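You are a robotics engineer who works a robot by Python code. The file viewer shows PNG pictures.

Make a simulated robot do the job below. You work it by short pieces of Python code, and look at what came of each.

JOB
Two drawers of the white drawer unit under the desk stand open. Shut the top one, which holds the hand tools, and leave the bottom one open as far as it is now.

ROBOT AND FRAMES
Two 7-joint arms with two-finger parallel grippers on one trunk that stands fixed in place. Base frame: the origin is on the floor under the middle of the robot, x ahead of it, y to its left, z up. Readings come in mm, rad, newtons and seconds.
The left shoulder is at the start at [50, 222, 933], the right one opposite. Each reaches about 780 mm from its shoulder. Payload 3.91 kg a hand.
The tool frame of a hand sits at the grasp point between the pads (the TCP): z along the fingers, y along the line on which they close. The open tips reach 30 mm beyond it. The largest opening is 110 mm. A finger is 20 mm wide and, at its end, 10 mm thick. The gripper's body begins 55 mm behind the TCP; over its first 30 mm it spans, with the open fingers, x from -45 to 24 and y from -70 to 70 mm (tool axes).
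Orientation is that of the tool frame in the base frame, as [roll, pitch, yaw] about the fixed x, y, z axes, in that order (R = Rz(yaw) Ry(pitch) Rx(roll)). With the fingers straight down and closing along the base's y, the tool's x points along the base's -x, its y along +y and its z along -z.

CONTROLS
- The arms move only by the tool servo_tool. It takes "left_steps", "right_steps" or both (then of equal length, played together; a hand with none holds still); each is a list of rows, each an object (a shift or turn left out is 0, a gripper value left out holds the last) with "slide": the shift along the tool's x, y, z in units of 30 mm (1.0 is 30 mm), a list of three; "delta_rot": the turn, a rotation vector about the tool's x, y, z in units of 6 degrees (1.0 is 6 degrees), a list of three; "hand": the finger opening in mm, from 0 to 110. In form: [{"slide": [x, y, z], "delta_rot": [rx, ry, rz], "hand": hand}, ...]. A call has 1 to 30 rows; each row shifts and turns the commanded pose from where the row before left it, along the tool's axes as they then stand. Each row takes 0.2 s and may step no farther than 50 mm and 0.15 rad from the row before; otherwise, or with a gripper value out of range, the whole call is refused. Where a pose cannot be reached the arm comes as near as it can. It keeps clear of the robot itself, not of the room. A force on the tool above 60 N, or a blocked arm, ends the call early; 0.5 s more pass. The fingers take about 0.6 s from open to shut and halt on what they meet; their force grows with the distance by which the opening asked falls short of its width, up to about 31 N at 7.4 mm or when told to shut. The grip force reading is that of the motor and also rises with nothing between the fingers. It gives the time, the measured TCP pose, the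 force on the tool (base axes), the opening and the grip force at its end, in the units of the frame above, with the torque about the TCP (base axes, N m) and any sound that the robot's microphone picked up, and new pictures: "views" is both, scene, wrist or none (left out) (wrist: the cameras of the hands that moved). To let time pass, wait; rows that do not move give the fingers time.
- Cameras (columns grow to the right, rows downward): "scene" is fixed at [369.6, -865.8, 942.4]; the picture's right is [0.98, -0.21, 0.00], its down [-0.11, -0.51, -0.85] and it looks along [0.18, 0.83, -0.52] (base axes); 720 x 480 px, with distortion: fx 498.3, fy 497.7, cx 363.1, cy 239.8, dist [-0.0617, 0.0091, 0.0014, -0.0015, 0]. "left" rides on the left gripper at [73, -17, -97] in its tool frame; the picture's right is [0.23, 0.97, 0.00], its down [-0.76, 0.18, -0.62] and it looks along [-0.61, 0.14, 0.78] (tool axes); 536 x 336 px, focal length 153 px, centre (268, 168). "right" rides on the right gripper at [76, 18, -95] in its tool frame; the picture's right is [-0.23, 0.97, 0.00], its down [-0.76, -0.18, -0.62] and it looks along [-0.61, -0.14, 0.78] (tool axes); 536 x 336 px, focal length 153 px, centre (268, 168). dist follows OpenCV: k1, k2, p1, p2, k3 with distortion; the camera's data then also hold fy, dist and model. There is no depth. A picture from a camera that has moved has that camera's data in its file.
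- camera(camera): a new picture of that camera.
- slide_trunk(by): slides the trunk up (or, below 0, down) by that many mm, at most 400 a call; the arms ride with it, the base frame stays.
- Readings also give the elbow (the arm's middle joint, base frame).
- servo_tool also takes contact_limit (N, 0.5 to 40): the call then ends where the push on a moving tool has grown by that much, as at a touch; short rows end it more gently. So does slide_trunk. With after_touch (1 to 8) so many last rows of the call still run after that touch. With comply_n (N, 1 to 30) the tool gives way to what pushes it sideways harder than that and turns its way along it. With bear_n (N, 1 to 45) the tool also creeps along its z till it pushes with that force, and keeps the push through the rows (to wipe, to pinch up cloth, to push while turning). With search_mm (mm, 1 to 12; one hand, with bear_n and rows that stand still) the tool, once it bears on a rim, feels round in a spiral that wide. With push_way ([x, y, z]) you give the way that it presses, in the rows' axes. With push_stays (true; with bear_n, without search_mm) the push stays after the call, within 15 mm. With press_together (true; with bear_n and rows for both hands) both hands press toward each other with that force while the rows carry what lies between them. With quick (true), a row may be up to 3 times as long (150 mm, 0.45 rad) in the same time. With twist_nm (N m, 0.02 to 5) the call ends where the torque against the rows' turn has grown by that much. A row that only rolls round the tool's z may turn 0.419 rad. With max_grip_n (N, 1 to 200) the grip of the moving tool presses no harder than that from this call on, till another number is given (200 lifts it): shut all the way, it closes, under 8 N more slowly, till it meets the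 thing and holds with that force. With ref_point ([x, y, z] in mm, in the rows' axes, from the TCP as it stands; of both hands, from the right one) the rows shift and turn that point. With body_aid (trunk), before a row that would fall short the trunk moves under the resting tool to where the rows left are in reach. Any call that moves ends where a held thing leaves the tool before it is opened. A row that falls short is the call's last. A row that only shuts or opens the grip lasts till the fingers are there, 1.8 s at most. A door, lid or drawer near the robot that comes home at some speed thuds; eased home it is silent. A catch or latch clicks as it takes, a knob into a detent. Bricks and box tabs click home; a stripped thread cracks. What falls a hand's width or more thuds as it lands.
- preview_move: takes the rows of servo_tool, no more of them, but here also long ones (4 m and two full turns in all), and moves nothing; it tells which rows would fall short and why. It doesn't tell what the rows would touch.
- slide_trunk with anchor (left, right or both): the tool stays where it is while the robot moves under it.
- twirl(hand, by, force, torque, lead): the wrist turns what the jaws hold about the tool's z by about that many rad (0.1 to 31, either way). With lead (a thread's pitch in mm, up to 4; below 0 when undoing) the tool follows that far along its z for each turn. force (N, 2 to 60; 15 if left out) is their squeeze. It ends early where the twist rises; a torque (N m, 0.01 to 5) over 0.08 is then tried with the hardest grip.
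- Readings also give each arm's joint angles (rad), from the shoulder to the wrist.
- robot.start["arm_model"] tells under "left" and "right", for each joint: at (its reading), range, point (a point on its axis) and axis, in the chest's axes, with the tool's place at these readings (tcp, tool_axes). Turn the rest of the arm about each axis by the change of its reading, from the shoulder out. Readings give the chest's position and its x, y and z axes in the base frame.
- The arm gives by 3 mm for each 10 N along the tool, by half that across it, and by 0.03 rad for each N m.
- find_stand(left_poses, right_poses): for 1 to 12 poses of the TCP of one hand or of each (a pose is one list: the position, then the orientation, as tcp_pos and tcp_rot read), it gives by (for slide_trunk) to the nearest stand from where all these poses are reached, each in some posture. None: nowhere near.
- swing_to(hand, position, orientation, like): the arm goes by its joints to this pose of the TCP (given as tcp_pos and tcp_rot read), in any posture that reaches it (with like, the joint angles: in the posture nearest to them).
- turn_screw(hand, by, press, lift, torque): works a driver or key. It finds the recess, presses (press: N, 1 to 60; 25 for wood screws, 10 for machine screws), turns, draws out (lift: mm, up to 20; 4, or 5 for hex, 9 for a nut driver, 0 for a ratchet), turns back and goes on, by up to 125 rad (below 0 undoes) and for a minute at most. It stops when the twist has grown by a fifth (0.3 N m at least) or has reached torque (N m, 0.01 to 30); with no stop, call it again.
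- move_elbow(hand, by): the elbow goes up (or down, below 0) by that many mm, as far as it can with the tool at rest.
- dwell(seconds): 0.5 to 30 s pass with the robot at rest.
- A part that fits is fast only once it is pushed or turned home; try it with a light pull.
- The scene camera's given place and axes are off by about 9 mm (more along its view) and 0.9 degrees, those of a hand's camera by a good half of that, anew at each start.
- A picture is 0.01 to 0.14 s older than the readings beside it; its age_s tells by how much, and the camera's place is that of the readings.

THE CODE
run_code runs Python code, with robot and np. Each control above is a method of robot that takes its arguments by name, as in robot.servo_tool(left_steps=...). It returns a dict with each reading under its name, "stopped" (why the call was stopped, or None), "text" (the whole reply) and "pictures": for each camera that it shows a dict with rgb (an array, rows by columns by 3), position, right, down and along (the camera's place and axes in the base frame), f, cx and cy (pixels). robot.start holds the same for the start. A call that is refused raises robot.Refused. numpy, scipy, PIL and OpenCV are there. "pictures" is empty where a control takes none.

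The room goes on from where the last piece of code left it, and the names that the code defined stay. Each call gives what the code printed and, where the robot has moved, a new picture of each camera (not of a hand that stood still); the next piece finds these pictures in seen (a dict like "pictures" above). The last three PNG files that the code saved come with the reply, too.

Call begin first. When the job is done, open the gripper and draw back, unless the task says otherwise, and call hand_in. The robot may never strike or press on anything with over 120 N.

Request:
begin()

```text
The code runs in /workdir/runs/start0.
t: 0.0
left_tcp_pos: [404.1, 13.5, 787.0]
left_tcp_rot: [-3.141, 0.001, -3.141]
left_ft_force: [0.5, -0.1, -0.4]
left_ft_torque: [-0.02, 0.03, 0.01]
left_width: 110.1
left_gripper_force: 0.1
left_joint angles: [1.286, 0.215, -1.093, 1.719, 1.333, -2.011, 1.384]
left_elbow: [335.1, 270.5, 859.8]
right_tcp_pos: [404.2, -353.1, 744.2]
right_tcp_rot: [-3.141, 0.001, -3.141]
right_ft_force: [0.2, 0.1, 0.1]
right_ft_torque: [0.02, -0.02, 0.0]
right_width: 110.3
right_gripper_force: 0.1
right_joint angles: [0.698, 1.031, -0.44, 1.883, 1.255, -1.991, 0.541]
right_elbow: [166.1, -473.6, 822.4]
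trunk travel left (down, up): [-175.0, 307.0]
chest position: [0.9, -0.7, 931.7]
chest axes: [[1.0, -0.0002, 0.0], [0.0002, 1.0, 0.0], [0.0, 0.0, 1.0]]
at 0 s; pictures: scene, right, left
```

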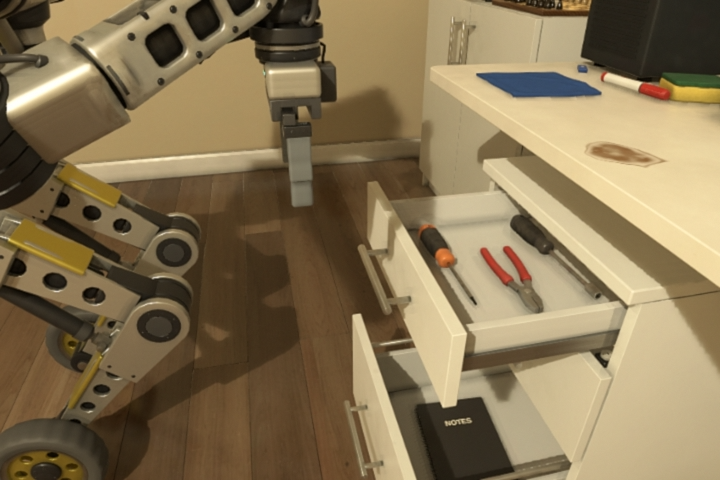

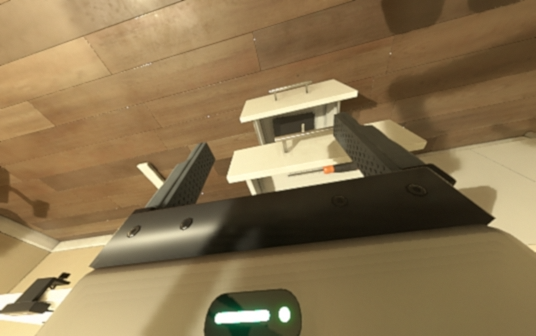

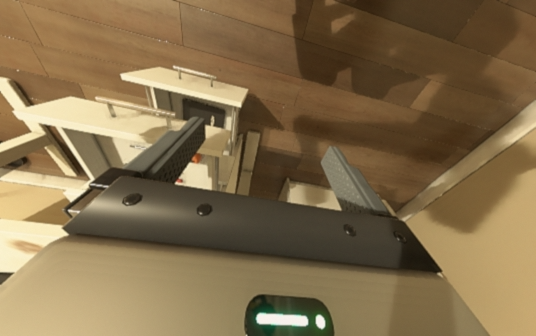

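```python
import cv2, json
from PIL import Image
P0 = robot.start["pictures"]
for k,v in P0.items():
    print(k, {kk:(vv if kk!='rgb' else vv.shape) for kk,vv in v.items()})
print(robot.start.keys())
print(robot.start["arm_model"])
def save(img,name,s=2,crop=None):
    if crop is not None:
        x0,y0,x1,y1=crop; img=img[y0:y1,x0:x1]
    im=cv2.resize(img,None,fx=s,fy=s,interpolation=cv2.INTER_CUBIC)
    Image.fromarray(im).save(name)
save(P0['scene']['rgb'],'scene0.png',3,(320,130,720,480))
save(P0['right']['rgb'],'right0.png',5,(200,60,450,210))
save(P0['left']['rgb'],'left0.png',4,(0,40,300,230))
```

```text
scene {'position': array([ 369.6, -865.8,  942.4]), 'right': array([ 0.9771, -0.2127,  0.    ]), 'down': array([-0.1109, -0.5094, -0.8534]), 'along': array([ 0.1815,  0.8338, -0.5213]), 'f': 498.3, 'cx': 363.1, 'cy': 239.8, 'fy': 497.7, 'dist': array([-0.0617,  0.0091,  0.0014, -0.0015,  0.    ]), 'model': 'radial', 'age_s': 0.018, 'rgb': (480, 720, 3)}
right {'position': array([ 329.8, -334.5,  838.9]), 'right': array([ 2.281e-01,  9.736e-01, -1.000e-04]), 'down': array([ 0.7611, -0.1783,  0.6236]), 'along': array([ 0.6072, -0.1423, -0.7817]), 'f': 152.6, 'cx': 268.0, 'cy': 168.0, 'age_s': 0.024, 'rgb': (336, 536, 3)}
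left {'position': array([330. ,  -2.2, 885.5]), 'right': array([-0.2265,  0.974 ,  0.0015]), 'down': array([0.7618, 0.1762, 0.6235]), 'along': array([ 0.607 ,  0.1423, -0.7819]), 'f': 152.6, 'cx': 268.0, 'cy': 168.0, 'age_s': 0.023, 'rgb': (336, 536, 3)}
dict_keys(['stopped', 'text', 't', 'left_tcp_pos', 'left_tcp_rot', 'left_ft_force', 'left_ft_torque', 'left_width', 'left_gripper_force', 'left_joint angles', 'left_elbow', 'right_tcp_pos', 'right_tcp_rot', 'right_ft_force', 'right_ft_torque', 'right_width', 'right_gripper_force', 'right_joint angles', 'right_elbow', 'trunk travel left (down, up)', 'chest position', 'chest axes', 'pictures', 'arm_model'])
{'left': {'at': [1.28683, 0.21502, -1.0924, 1.71967, 1.33343, -2.0101, 1.38352], 'range': [[-1.15192, 2.96706], [-0.40143, 2.56563], [-2.56563, 2.56563], [0.03491, 2.51327], [-2.86234, 2.86234], [-2.00713, 2.00713], [-3.00197, 3.00197]], 'point': [[50.0, 157.8, 0.0], [50.0, 222.2, 0.0], [133.7, 241.3, -24.4], [335.3, 268.4, -73.7], [370.3, 188.1, -38.7], [403.3, 13.9, 44.5], [403.3, 13.9, -10.5]], 'axis': [[0.0, -1.0, 0.0], [0.2801, 0.0, 0.96], [-0.9378, -0.2134, 0.2736], [-0.1543, -0.4498, -0.8797], [-0.1684, 0.8893, -0.4252], [-0.9826, -0.186, 0.0001], [0.0001, -0.0001, 1.0]], 'slides': [False, False, False, False, False, False, False], 'tcp': [403.3, 14.0, -145.5], 'tool_axes': [[-1.0, 0.0001, 0.0001], [0.0001, 1.0, 0.0001], [-0.0001, 0.0001, -1.0]]}, 'right': {'at': [0.69761, 1.03132, -0.44, 1.88234, 1.25559, -1.9909, 0.5414], 'range': [[-1.15192, 2.96706], [-0.40143, 2.56563], [-2.56563, 2.56563], [0.03491, 2.51327], [-2.86234, 2.86234], [-2.00713, 2.00713], [-3.00197, 3.00197]], 'point': [[50.0, -157.8, 0.0], [50.0, -222.2, 0.0], [79.5, -298.8, -35.1], [166.8, -473.2, -111.1], [250.8, -444.8, -79.2], [404.0, -352.5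, 0.5], [404.0, -352.5, -54.5]], 'axis': [[0.0, -1.0, 0.0], [-0.7664, 0.0, -0.6424], [0.33, -0.858, -0.3937], [-0.1723, -0.4648, 0.8685], [0.7823, 0.4713, 0.4074], [0.5157, -0.8567, 0.0008], [-0.0001, -0.001, -1.0]], 'slides': [False, False, False, False, False, False, False], 'tcp': [404.0, -352.6, -189.5], 'tool_axes': [[-1.0, -0.0005, 0.0001], [-0.0005, 1.0, -0.001], [-0.0001, -0.001, -1.0]]}}
at 0 s; pictures: scene0.png, right0.png, left0.png
```

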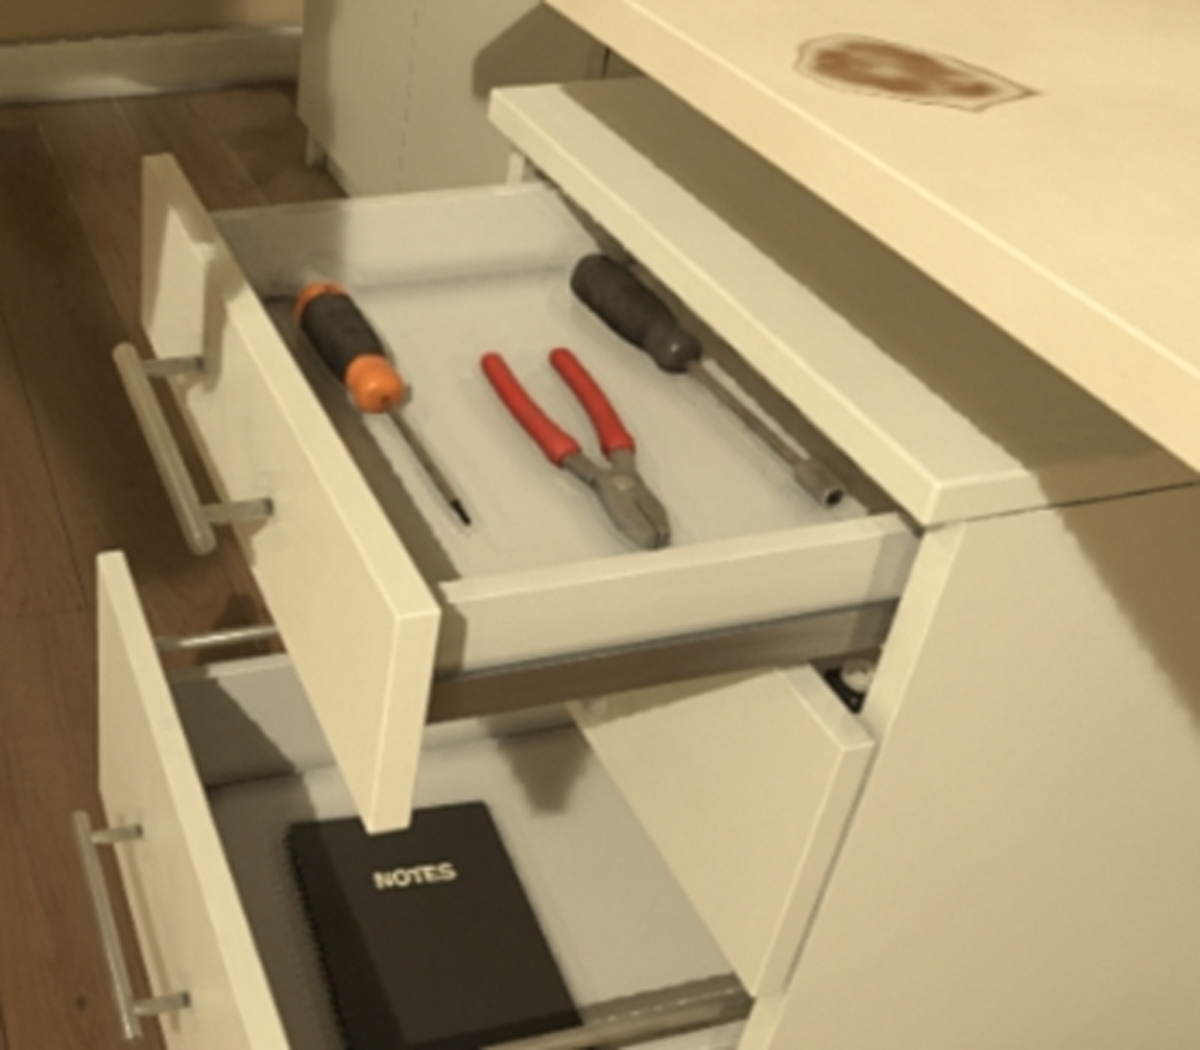

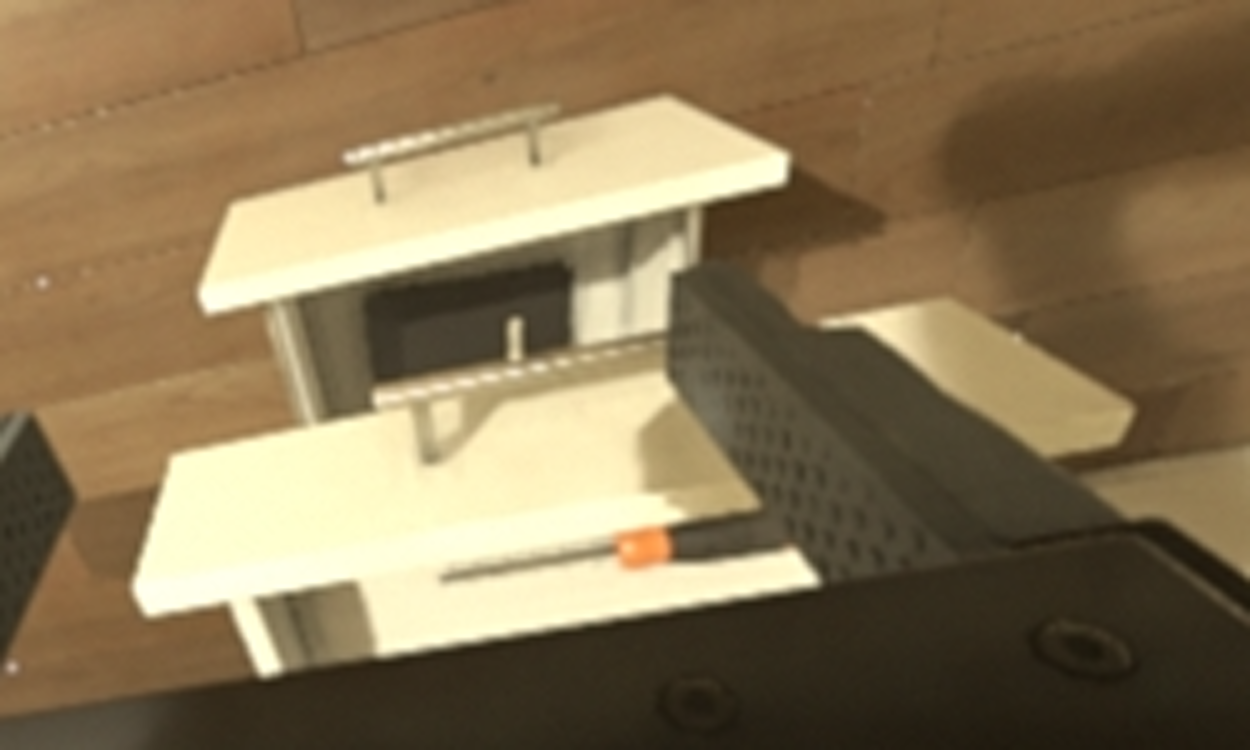

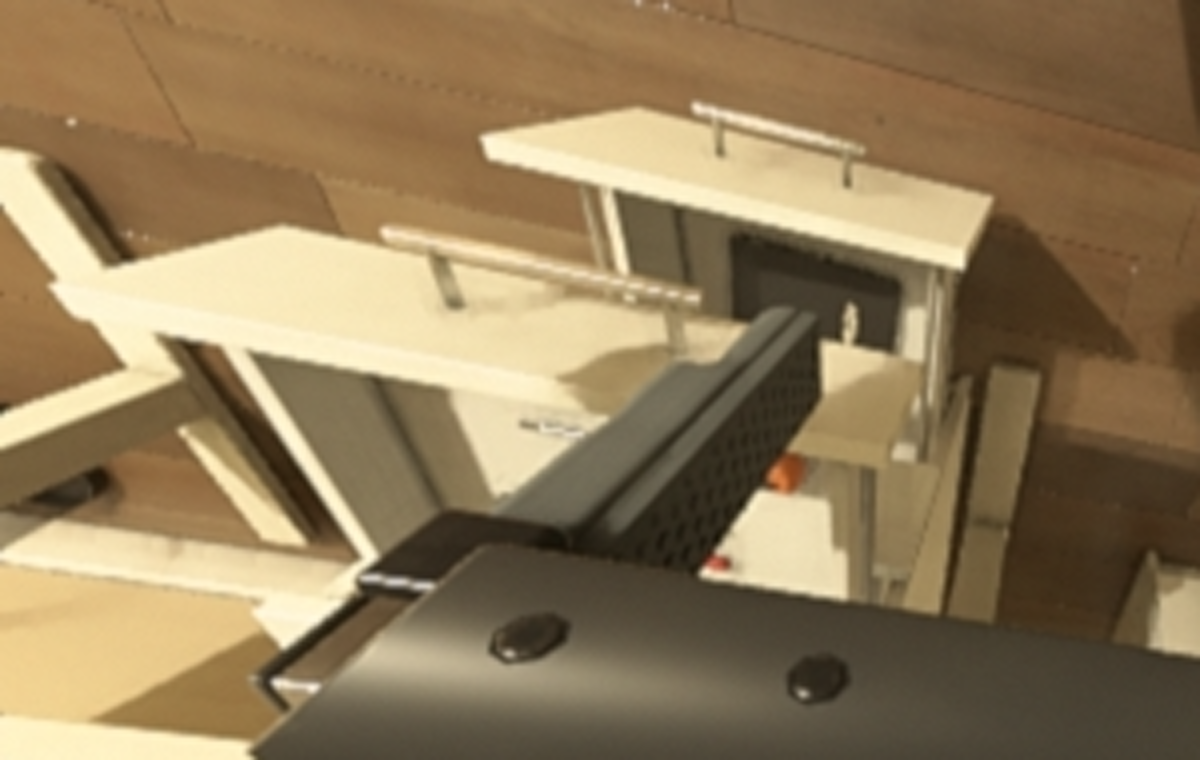

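```python
from scipy.spatial.transform import Rotation as Rot
def ray(c,u,v):
    if 'dist' in c:
        K=np.array([[c['f'],0,c['cx']],[0,c['fy'],c['cy']],[0,0,1]])
        p=cv2.undistortPoints(np.array([[[u,v]]],float),K,np.array(c['dist'],float))[0,0]
    else:
        p=np.array([(u-c['cx'])/c['f'],(v-c['cy'])/c['f']])
    d=np.array(c['right'])*p[0]+np.array(c['down'])*p[1]+np.array(c['along'])
    return np.array(c['position'],float), d/np.linalg.norm(d)
def proj(c,P):
    P=np.array(P,float)-np.array(c['position'])
    q=np.array([P@c['right'],P@c['down'],P@c['along']])
    if 'dist' in c:
        K=np.array([[c['f'],0,c['cx']],[0,c['fy'],c['cy']],[0,0,1]])
        return cv2.projectPoints(q[None],np.zeros(3),np.zeros(3),K,np.array(c['dist'],float))[0][0,0]
    return np.array([c['cx']+c['f']*q[0]/q[2],c['cy']+c['f']*q[1]/q[2]])
def tri(obs):
    A=np.zeros((3,3));b=np.zeros(3);rs=[]
    for c,u,v in obs:
        o,d=ray(c,u,v);M=np.eye(3)-np.outer(d,d);A+=M;b+=M@o;rs.append((o,M))
    p=np.linalg.solve(A,b)
    return p.round(1),[round(float(np.linalg.norm(M@(p-o))),1) for o,M in rs]
def S(u,v): return (P0['scene'],320+(u+.5)/3-.5,130+(v+.5)/3-.5)
def Rr(u,v): return (P0['right'],200+(u+.5)/5-.5,60+(v+.5)/5-.5)
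def L(u,v): return (P0['left'],0+(u+.5)/4-.5,40+(v+.5)/4-.5)
print('top: top-front -y',tri([S(400,617),Rr(135,580),L(52,287)]))
print('top: top-back -y',tri([S(438,610),Rr(147,613),L(75,315)]))
print('top: bot-front -y',tri([S(368,832),Rr(172,457),L(283,226)]))
print('top: top-front +y',tri([S(143,157),Rr(1135,408)]))
print('top: bot-front +y',tri([S(143,330),Rr(945,298),L(922,362)]))
print('top handle -y end',tri([S(203,545),Rr(375,400),L(385,235)]))
print('top handle +y end',tri([S(123,352),L(700,298)]))
print('top post -y root',tri([S(270,508),Rr(430,460),L(455,305)]))
print('bot: top-front +y',tri([S(98,555),Rr(790,153),L(968,250)]))
print('bot: top-front -y',tri([Rr(199,290),L(482,137)]))
print('bot handle +y end',tri([S(80,817),Rr(558,108),L(863,150)]))
print('bot handle -y end',tri([S(132,1037),Rr(345,158),L(693,106)]))
print(proj(P0['scene'],[404.2,-353.1,744.2-30]))
```

```text
top: top-front -y (array([ 549. , -487.1,  566.8]), [4.8, 6.2, 1.5])
top: top-back -y (array([ 565.1, -487.4,  568.3]), [3.2, 2.8, 0.5])
top: bot-front -y (array([ 548.3, -487.9,  451.4]), [3.6, 3.7, 1.0])
top: top-front +y (array([555.7, -47.9, 555.2]), [0.2, 0.2])
top: bot-front +y (array([550. , -66.5, 446.1]), [3.9, 6.0, 3.4])
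top handle -y end (array([ 509.1, -362. ,  510.5]), [3.5, 5.5, 3.1])
top handle +y end (array([ 510.2, -195.7,  509.6]), [1.4, 1.4])
top post -y root (array([ 547.5, -341.2,  509. ]), [2.9, 3.7, 2.2])
bot: top-front +y (array([519. , -61.8, 257.7]), [2.4, 3.4, 1.5])
bot: top-front -y (array([ 518.4, -491.8,  256.1]), [3.6, 3.6])
bot handle +y end (array([ 478.8, -192.8,  143.7]), [2.9, 3.4, 1.3])
bot handle -y end (array([ 476.9, -362.9,  146. ]), [4.1, 5.3, 1.6])
[295.38091179 176.6900852 ]
at 0 s; pictures: none, as the robot has not moved
```

```python
def hit(o,ax,val):
    c,u,v=o; p,d=ray(c,u,v); t=(val-p[ax])/d[ax]; return (p+t*d).round(1)
for n,o in dict(topfront=S(400,617),topback=S(438,610),botfront=S(368,832),slabtop=S(935,485),slabbot=S(922,527),midfront=S(838,748),midback=S(870,743),midbot=S(755,995)).items():
    print(n,hit(o,1,-488))
print('far slab corner',hit(S(492,90),1,-62))
for z in (700,720,740,760):
    print(z,hit((P0['scene'],431,67),2,z),hit((P0['scene'],719,238),2,z))
save(P0['scene']['rgb'],'scene0.png',2)
save(P0['left']['rgb'],'left0.png',2)
save(P0['right']['rgb'],'right0.png',2)
```

```text
topfront [ 552.4 -488.   570.8]
topback [ 567.1 -488.   571.2]
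botfront [ 550.8 -488.   454.4]
slabtop [ 772.2 -488.   594.4]
slabbot [ 773.1 -488.   573.4]
midfront [ 770.6 -488.   449.7]
midback [ 787.3 -488.   448.7]
midbot [ 775.8 -488.   270. ]
far slab corner [776.4 -62.  586.4]
700 [757.6 208.5 700. ] [ 793.4 -547.8  700. ]
720 [725.6 119.9 720. ] [ 758.5 -574.   720. ]
740 [693.6  31.3 740. ] [ 723.5 -600.3  740. ]
760 [661.6 -57.4 760. ] [ 688.5 -626.5  760. ]
at 0 s; pictures: scene0.png, left0.png, right0.png
```

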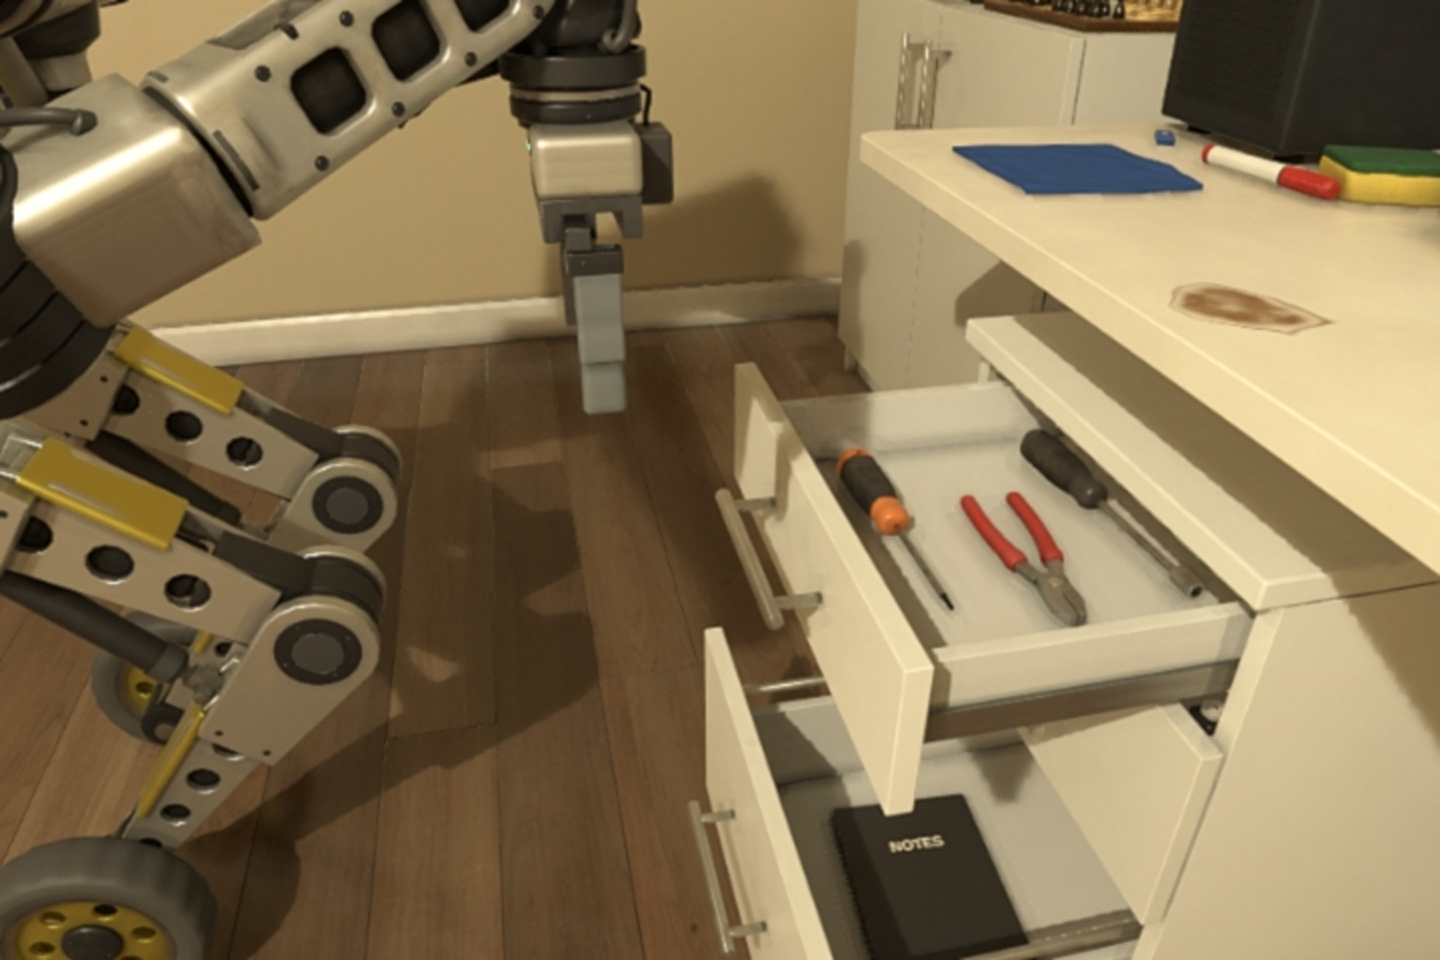

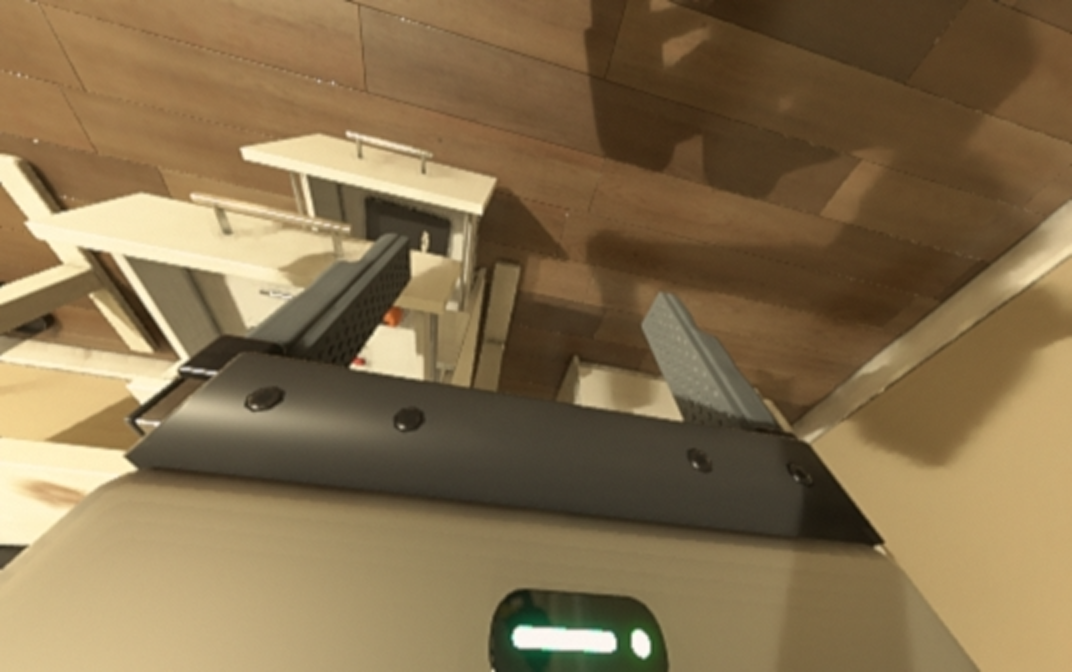

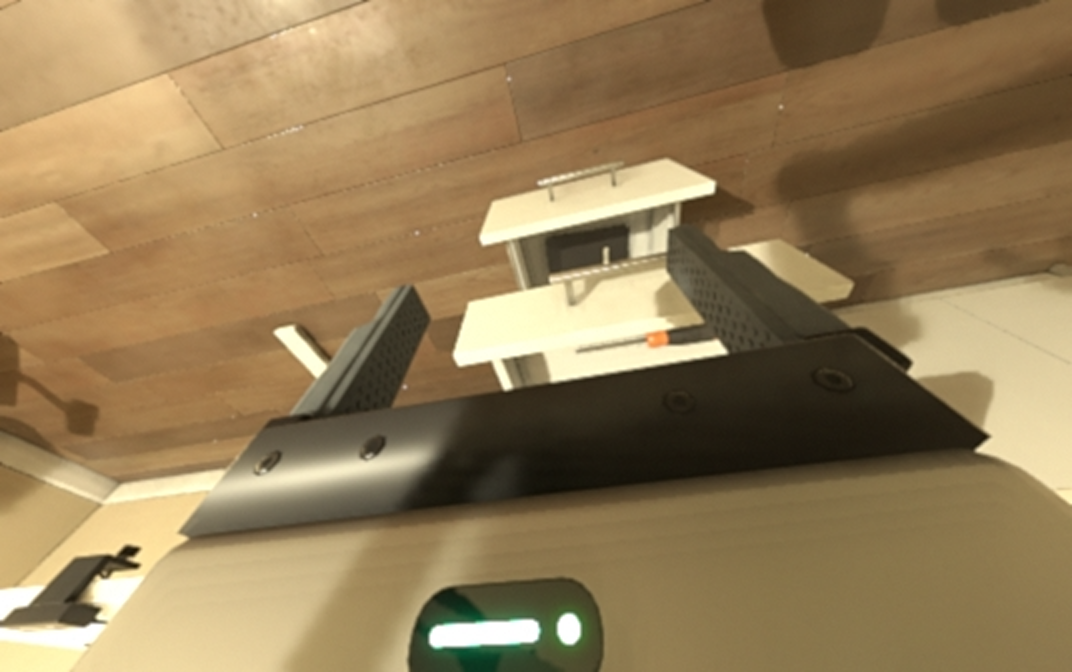

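```python
def Rtool(a_deg):
    a=np.radians(a_deg); z=np.array([np.cos(a),0,-np.sin(a)]); y=np.array([0,1.,0]); x=np.cross(y,z)
    return Rot.from_matrix(np.stack([x,y,z],1))
def pose(p,R): return list(map(float,p))+list(map(float,R.as_euler('xyz')))
def rows_between(p0,R0,p1,R1,step=20,rstep=0.1,hand=None,n=None):
    p0=np.array(p0,float);p1=np.array(p1,float)
    rv=(R0.inv()*R1).as_rotvec()
    if n is None: n=int(max(1,np.ceil(np.linalg.norm(p1-p0)/step),np.ceil(np.linalg.norm(rv)/rstep)))
    out=[];R=R0
    for i in range(n):
        d=R.inv().apply((p1-p0)/n)
        r={"slide":(d/30).tolist(),"delta_rot":(np.degrees(rv/n)/6).tolist()}
        if hand is not None: r['hand']=hand
        out.append(r);R=R*Rot.from_rotvec(rv/n)
    return out
def cur(r,h='right'): return np.array(r[h+'_tcp_pos'],float),Rot.from_euler('xyz',r[h+'_tcp_rot'])
last=robot.start
for a in (10,20,30):
    R=Rtool(a)
    print(a,robot.find_stand(right_poses=[pose([450,-277,550],R),pose([600,-277,550],R),pose([755,-277,550],R)])['text'])
p,R0=cur(last)
R=Rtool(20)
rows=rows_between(p,R0,[450,-277,550],R,n=10)+rows_between([450,-277,550],R,[755,-277,550],R,n=10)
print(robot.preview_move(right_steps=rows)['text'])
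```

```text
10 by: None
20 by: None
30 by: None
right hand would fall short: row 19, 20 (row 19: the arm is stretched; short by 6.0 mm and 0.0 rad; the last pose is in reach with the trunk moved by -100.0 mm; with body_aid the robot looks for a place from which the rows are in reach)
at 0 s; pictures: scene
```

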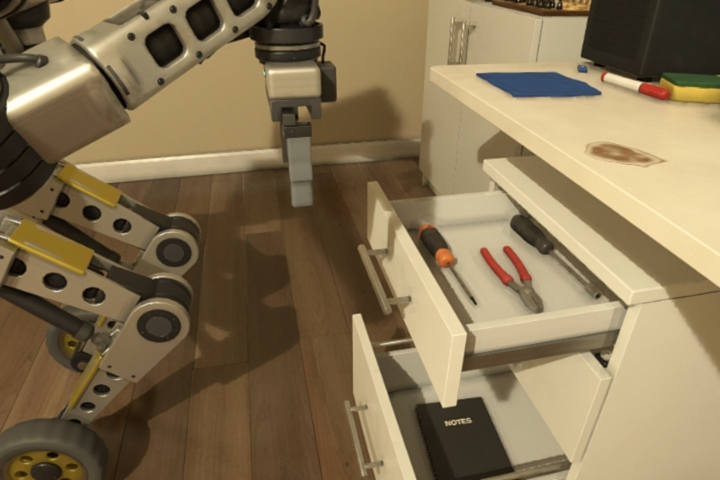

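```python
for a in (10,20,30):
    R=Rtool(a)
    print(a,[(x,robot.find_stand(right_poses=[pose([x,-277,550],R)])['text']) for x in (450,500,600,700,740,755)])
```

```text
10 [(450, 'by: 0.0'), (500, 'by: 0.0'), (600, 'by: -100.0'), (700, 'by: -100.0'), (740, 'by: None'), (755, 'by: None')]
20 [(450, 'by: 0.0'), (500, 'by: 0.0'), (600, 'by: -100.0'), (700, 'by: -100.0'), (740, 'by: None'), (755, 'by: None')]
30 [(450, 'by: 0.0'), (500, 'by: 0.0'), (600, 'by: -100.0'), (700, 'by: -100.0'), (740, 'by: None'), (755, 'by: None')]
at 0 s; pictures: scene
```

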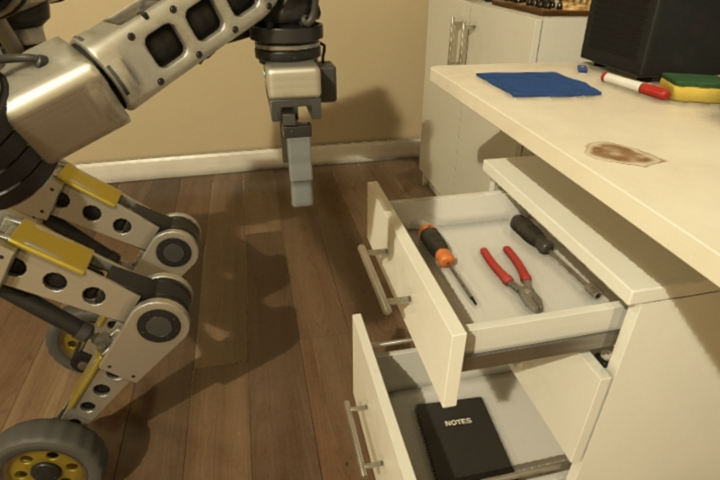

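```python
last=robot.slide_trunk(by=-110); print(last['text'])
p,R0=cur(last)
R=Rtool(20)
rows=rows_between(p,R0,[450,-277,550],R,n=10)+rows_between([450,-277,550],R,[755,-277,550],R,n=15)
print(robot.preview_move(right_steps=rows)['text'])
```

```text
t: 1.9
left_tcp_pos: [404.1, 14.1, 678.2]
left_tcp_rot: [-3.141, 0.001, -3.141]
left_ft_force: [-0.1, 0.8, -0.7]
left_ft_torque: [0.0, -0.01, 0.01]
left_width: 110.1
left_gripper_force: 0.0
left_joint angles: [1.29, 0.213, -1.089, 1.717, 1.337, -2.014, 1.384]
left_elbow: [335.9, 269.4, 749.5]
right_tcp_pos: [404.1, -352.5, 633.8]
right_tcp_rot: [-3.141, 0.002, -3.141]
right_ft_force: [-0.8, 0.3, -0.4]
right_ft_torque: [0.01, 0.03, -0.01]
right_width: 110.3
right_gripper_force: 0.1
right_joint angles: [0.703, 1.033, -0.442, 1.883, 1.26, -1.991, 0.543]
right_elbow: [168.7, -473.5, 712.2]
trunk travel left (down, up): [-65.0, 417.0]
chest position: [-0.1, 0.1, 821.3]
chest axes: [[1.0, 0.0, -0.0001], [0.0, 1.0, 0.0], [0.0001, 0.0, 1.0]]
every row is in reach
at 2 s; pictures: scene, right, left
```

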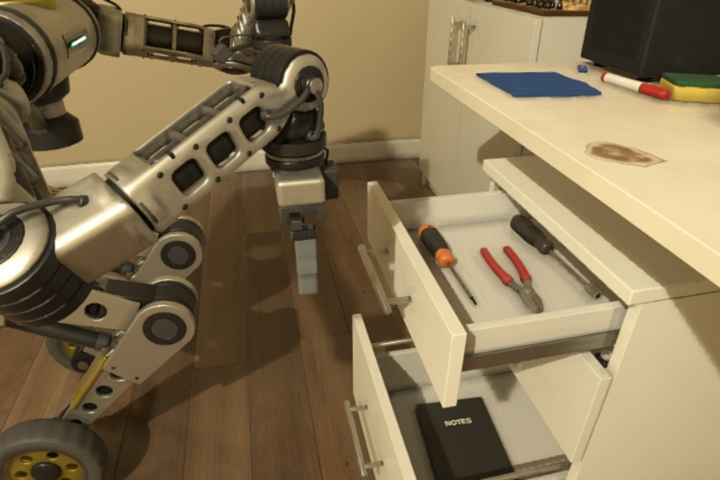

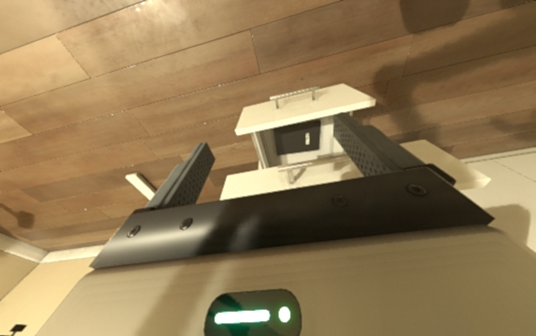

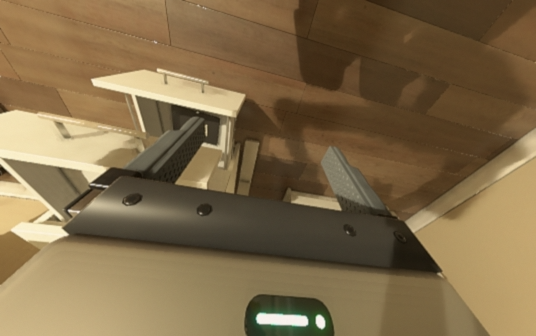

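```python
P1=dict(seen)
p,R0=cur(last)
R=Rtool(20)
rows=rows_between(p,R0,[445,-277,553],R,n=18)
last=robot.servo_tool(right_steps=rows); print(last['text'])
```

```text
t: 5.9
left_tcp_pos: [403.2, 13.6, 677.6]
left_tcp_rot: [-3.141, 0.001, -3.141]
left_ft_force: [-0.5, -0.5, 0.4]
left_ft_torque: [-0.01, 0.0, 0.01]
left_width: 110.1
left_gripper_force: 0.0
left_joint angles: [1.285, 0.216, -1.093, 1.721, 1.332, -2.009, 1.382]
left_elbow: [334.6, 269.5, 748.9]
right_tcp_pos: [444.8, -277.8, 552.3]
right_tcp_rot: [3.142, 1.217, 3.141]
right_ft_force: [-1.0, 0.7, -0.5]
right_ft_torque: [-0.02, -0.02, -0.03]
right_width: 110.3
right_gripper_force: 0.0
right_joint angles: [-0.19, 0.869, -0.335, 2.194, -0.304, -0.756, 1.122]
right_elbow: [30.7, -445.0, 627.1]
right joints allow a turn about the tool's z of: [2.269, -4.887]
trunk travel left (down, up): [-65.0, 417.0]
chest position: [-0.1, 0.5, 824.0]
chest axes: [[1.0, 0.0, 0.0], [0.0, 1.0, 0.0001], [0.0, -0.0001, 1.0]]
at 6 s; pictures: scene, right
```

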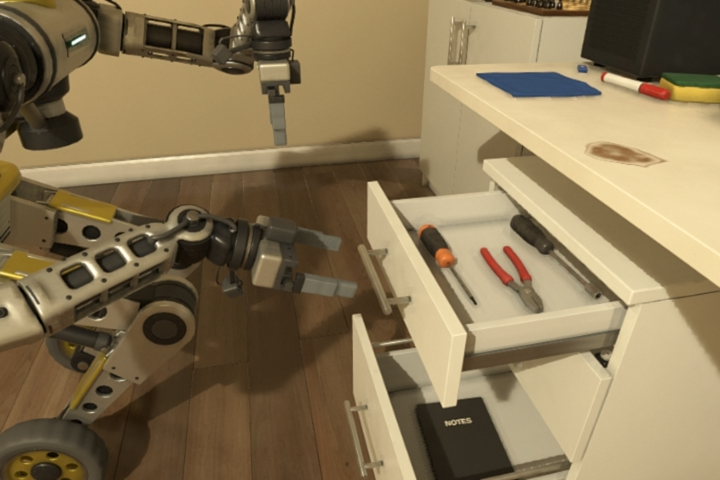

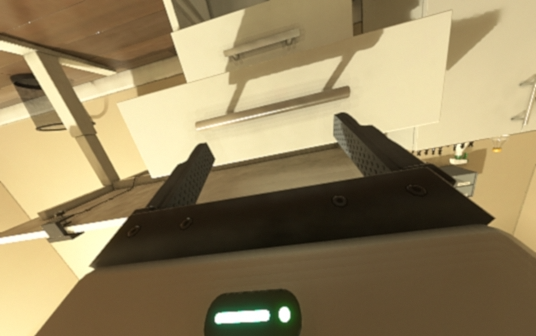

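```python
P2=dict(seen)
c=P2['right']; print(c['position'])
def overlay(c,pts,name,s=3,crop=None):
    img=c['rgb']; x0=y0=0
    if crop: x0,y0,x1,y1=crop; img=img[y0:y1,x0:x1]
    im=cv2.resize(img,None,fx=s,fy=s,interpolation=cv2.INTER_CUBIC).copy()
    for P in pts:
        u,v=proj(c,P); cv2.circle(im,(int((u-x0+.5)*s),int((v-y0+.5)*s)),4,(255,0,0),1)
    Image.fromarray(im).save(name)
pts=[[549,-488,567],[549,-488,450],[549,-62,567],[549,-62,450],[509,-362,510],[509,-195,510],[549,-277,543]]
overlay(c,pts,'r.png',3,(80,0,500,230))
overlay(P2['scene'],pts,'s.png',3,(220,150,520,450))
```

```text
[ 328.9 -259.   514. ]
at 6 s; pictures: r.png, s.png
```

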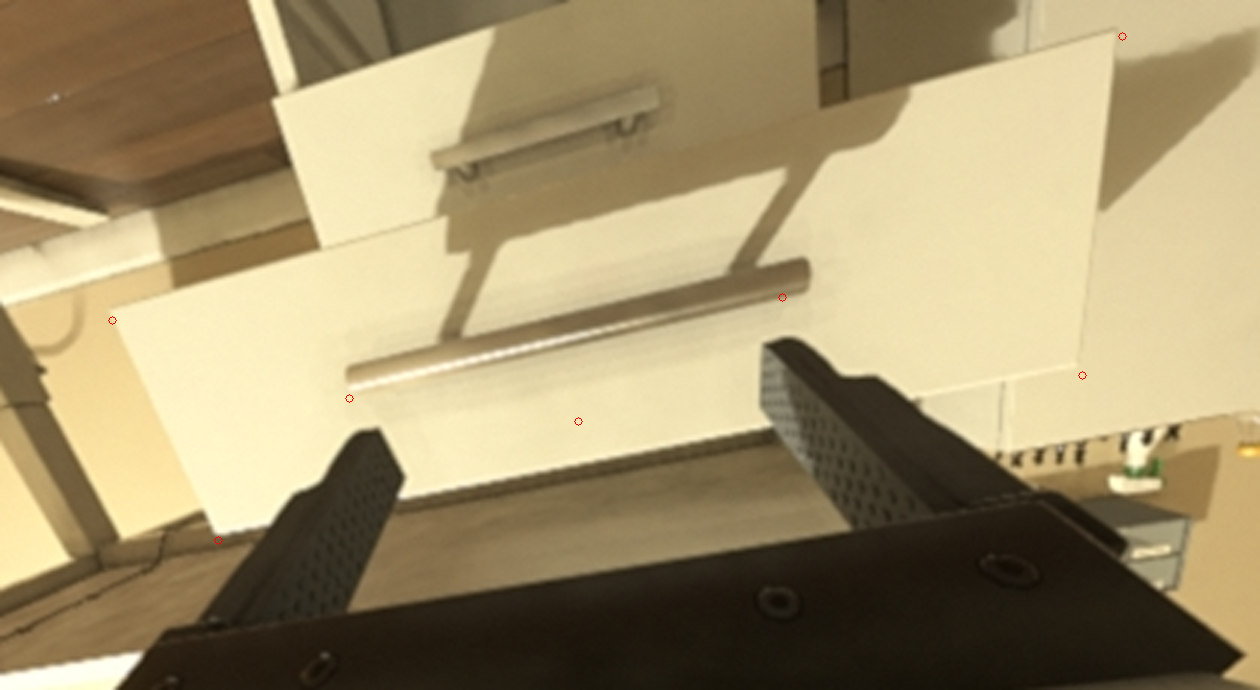

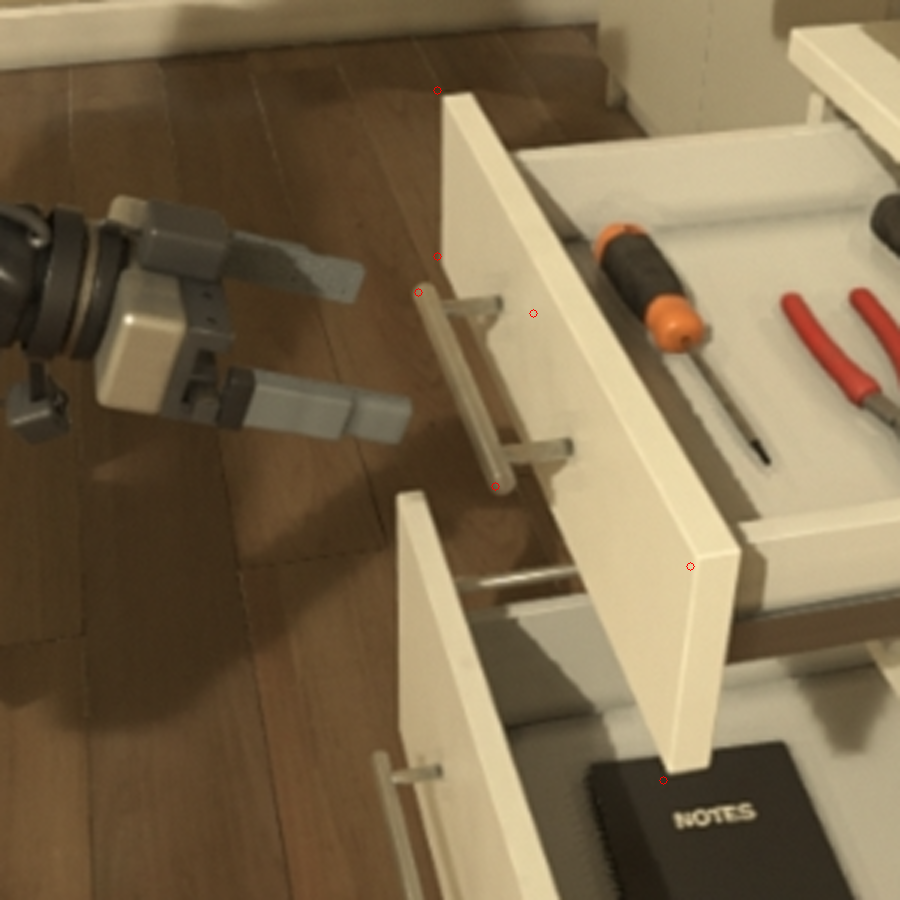

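```python
last=robot.servo_tool(right_steps=[{"hand":0}],max_grip_n=15)
print(last['right_width'])
p,R0=cur(last)
rows=rows_between(p,R0,[495,-277,551],R,step=12)
last=robot.servo_tool(right_steps=rows,contact_limit=6); print(last['stopped'],last['right_tcp_pos'],last['right_ft_force'])
if not last['stopped']:
    p,R0=cur(last)
    rows=rows_between(p,R0,[530,-277,551],R,step=2.5)
    last=robot.servo_tool(right_steps=rows,contact_limit=4); print(last['text'])
```

```text
0.0
None [494.1, -274.8, 550.7] [1.1, -0.3, -0.4]
t: 16.4
left_tcp_pos: [403.1, 13.7, 677.6]
left_tcp_rot: [-3.141, 0.001, -3.141]
left_ft_force: [-0.2, -0.4, -0.1]
left_ft_torque: [-0.03, 0.01, 0.03]
left_width: 110.1
left_gripper_force: 0.0
left_joint angles: [1.285, 0.216, -1.094, 1.721, 1.332, -2.009, 1.382]
left_elbow: [334.6, 269.5, 748.9]
right_tcp_pos: [527.1, -275.8, 549.7]
right_tcp_rot: [3.136, 1.215, 3.141]
right_ft_force: [-3.5, 0.2, 0.2]
right_ft_torque: [0.01, -0.02, -0.04]
right_width: 0.0
right_gripper_force: 17.6
right_joint angles: [0.152, 0.766, -0.471, 1.92, -0.143, -0.71, 0.979]
right_elbow: [100.1, -422.6, 607.9]
right joints allow a turn about the tool's z of: [2.094, -5.236]
trunk travel left (down, up): [-65.0, 417.0]
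chest position: [-0.2, 0.5, 824.1]
chest axes: [[1.0, 0.0, 0.0002], [0.0, 1.0, 0.0], [-0.0002, 0.0, 1.0]]
at 16 s; pictures: scene, right
```

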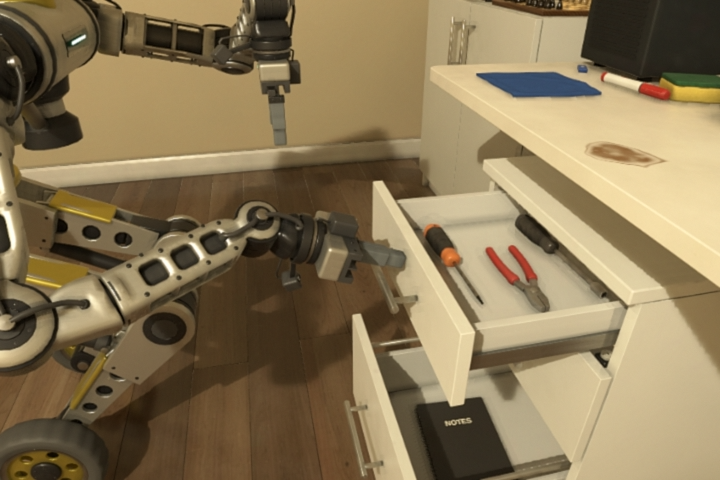

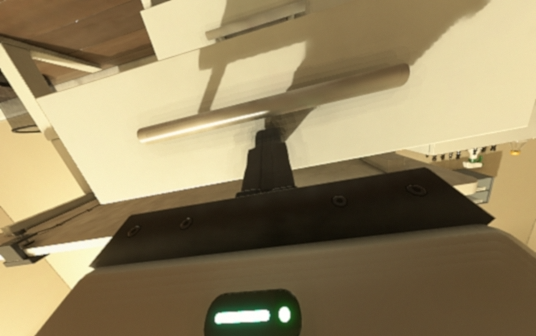

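```python
p,R0=cur(last)
rows=rows_between(p,R0,[650,-277,550],R,step=5)
print(robot.preview_move(right_steps=rows)['text'])
last=robot.servo_tool(right_steps=rows,contact_limit=12); print(last['text'])
```

```text
every row is in reach
t: 21.8
left_tcp_pos: [403.2, 13.7, 677.6]
left_tcp_rot: [-3.141, 0.001, -3.141]
left_ft_force: [0.2, -0.2, 0.2]
left_ft_torque: [-0.01, -0.01, -0.02]
left_width: 110.1
left_gripper_force: 0.0
left_joint angles: [1.286, 0.216, -1.093, 1.719, 1.332, -2.009, 1.382]
left_elbow: [334.6, 269.5, 748.9]
right_tcp_pos: [652.4, -279.4, 551.7]
right_tcp_rot: [3.141, 1.224, -3.137]
right_ft_force: [-3.2, 0.9, 0.6]
right_ft_torque: [-0.02, 0.03, 0.05]
right_width: 0.0
right_gripper_force: 17.6
right_joint angles: [0.576, 0.588, -0.632, 1.391, 0.007, -0.545, 0.827]
right_elbow: [203.7, -375.1, 619.9]
right joints allow a turn about the tool's z of: [1.92, -5.585]
trunk travel left (down, up): [-65.0, 417.0]
chest position: [-0.1, 0.5, 823.5]
chest axes: [[1.0, 0.0, 0.0001], [0.0, 1.0, -0.0001], [-0.0001, 0.0001, 1.0]]
at 22 s; pictures: scene, right
```

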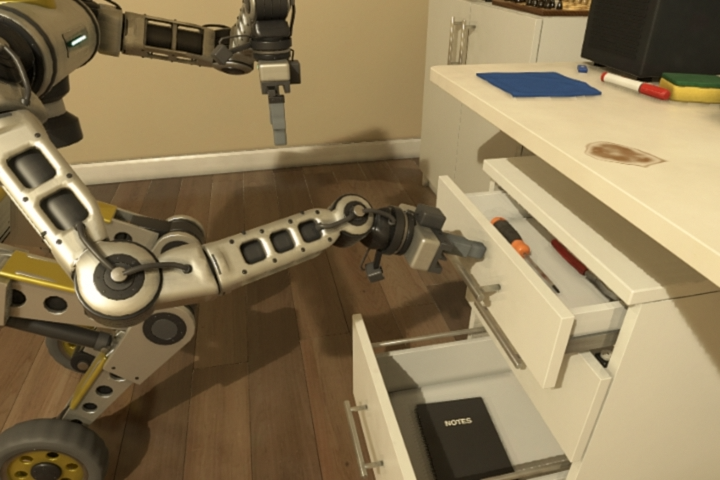

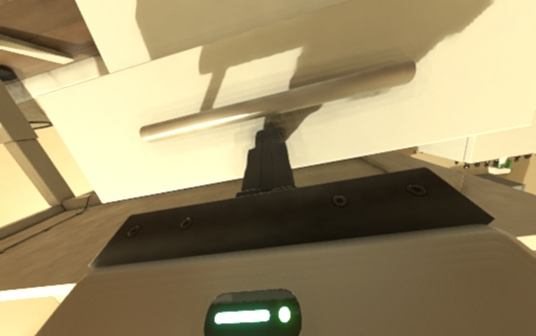

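```python
p,R0=cur(last)
rows=rows_between(p,R0,[715,-277,550],R,step=4)
print(robot.preview_move(right_steps=rows)['text'])
last=robot.servo_tool(right_steps=rows,contact_limit=10); print(last['stopped'],last['right_tcp_pos'],last['right_ft_force'])
if not last['stopped']:
    p,R0=cur(last)
    rows=rows_between(p,R0,[750,-277,550],R,n=24)
    print(robot.preview_move(right_steps=rows)['text'])
    last=robot.servo_tool(right_steps=rows,contact_limit=10)
print(last['text'])
```

```text
every row is in reach
None [712.4, -277.9, 550.0] [-1.6, 0.3, 0.3]
every row is in reach
t: 29.5
left_tcp_pos: [403.2, 13.7, 677.5]
left_tcp_rot: [-3.141, 0.001, -3.141]
left_ft_force: [0.4, -0.2, 0.3]
left_ft_torque: [0.02, 0.01, -0.02]
left_width: 110.1
left_gripper_force: 0.2
left_joint angles: [1.286, 0.216, -1.093, 1.719, 1.332, -2.009, 1.382]
left_elbow: [333.3, 270.3, 749.6]
right_tcp_pos: [738.1, -276.4, 548.8]
right_tcp_rot: [-3.141, 1.226, 3.133]
right_ft_force: [-0.3, -0.9, -0.3]
right_ft_torque: [-0.01, 0.02, 0.01]
right_width: 0.0
right_gripper_force: 17.8
right_joint angles: [0.883, 0.374, -0.723, 0.815, 0.096, -0.321, 0.709]
right_elbow: [276.0, -320.4, 654.3]
right joints allow a turn about the tool's z of: [5.411, -5.76]
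trunk travel left (down, up): [-66.0, 417.0]
chest position: [-0.1, 0.5, 823.5]
chest axes: [[1.0, 0.0, 0.0], [0.0, 1.0, 0.0], [0.0, 0.0, 1.0]]
heard: click
stopped in row 18 (right hand): the force on the tool changed by as much as was asked; the commanded pose now lies on the row's line, as far along as the tool got
at 30 s; pictures: scene, right
```

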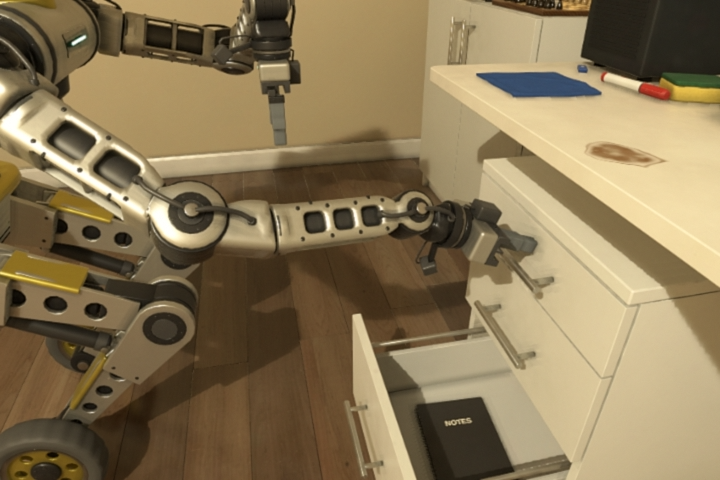

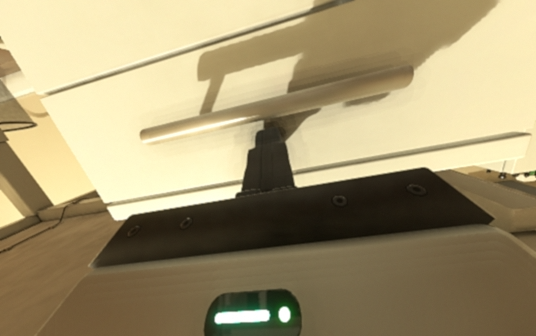

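```python
p,R0=cur(last)
rows=rows_between(p,R0,p+[6,0,0],R0,n=10)
last=robot.servo_tool(right_steps=rows,contact_limit=6,views='scene'); print(last['stopped'],last['right_tcp_pos'],last['right_ft_force'],last['text'][-250:])
save(last['pictures']['scene']['rgb'],'s.png',4,(440,150,680,470))
```

```text
stopped in row 4 (right hand): the force on the tool changed by as much as was asked; the commanded pose now lies on the row's line, as far along as the tool got [738.1, -276.5, 548.8] [-0.2, -0.3, -1.3] tion: [-0.1, 0.5, 823.5]
chest axes: [[1.0, 0.0, 0.0], [0.0, 1.0, 0.0], [0.0, 0.0, 1.0]]
stopped in row 4 (right hand): the force on the tool changed by as much as was asked; the commanded pose now lies on the row's line, as far along as the tool got
at 31 s; pictures: scene, s.png
```

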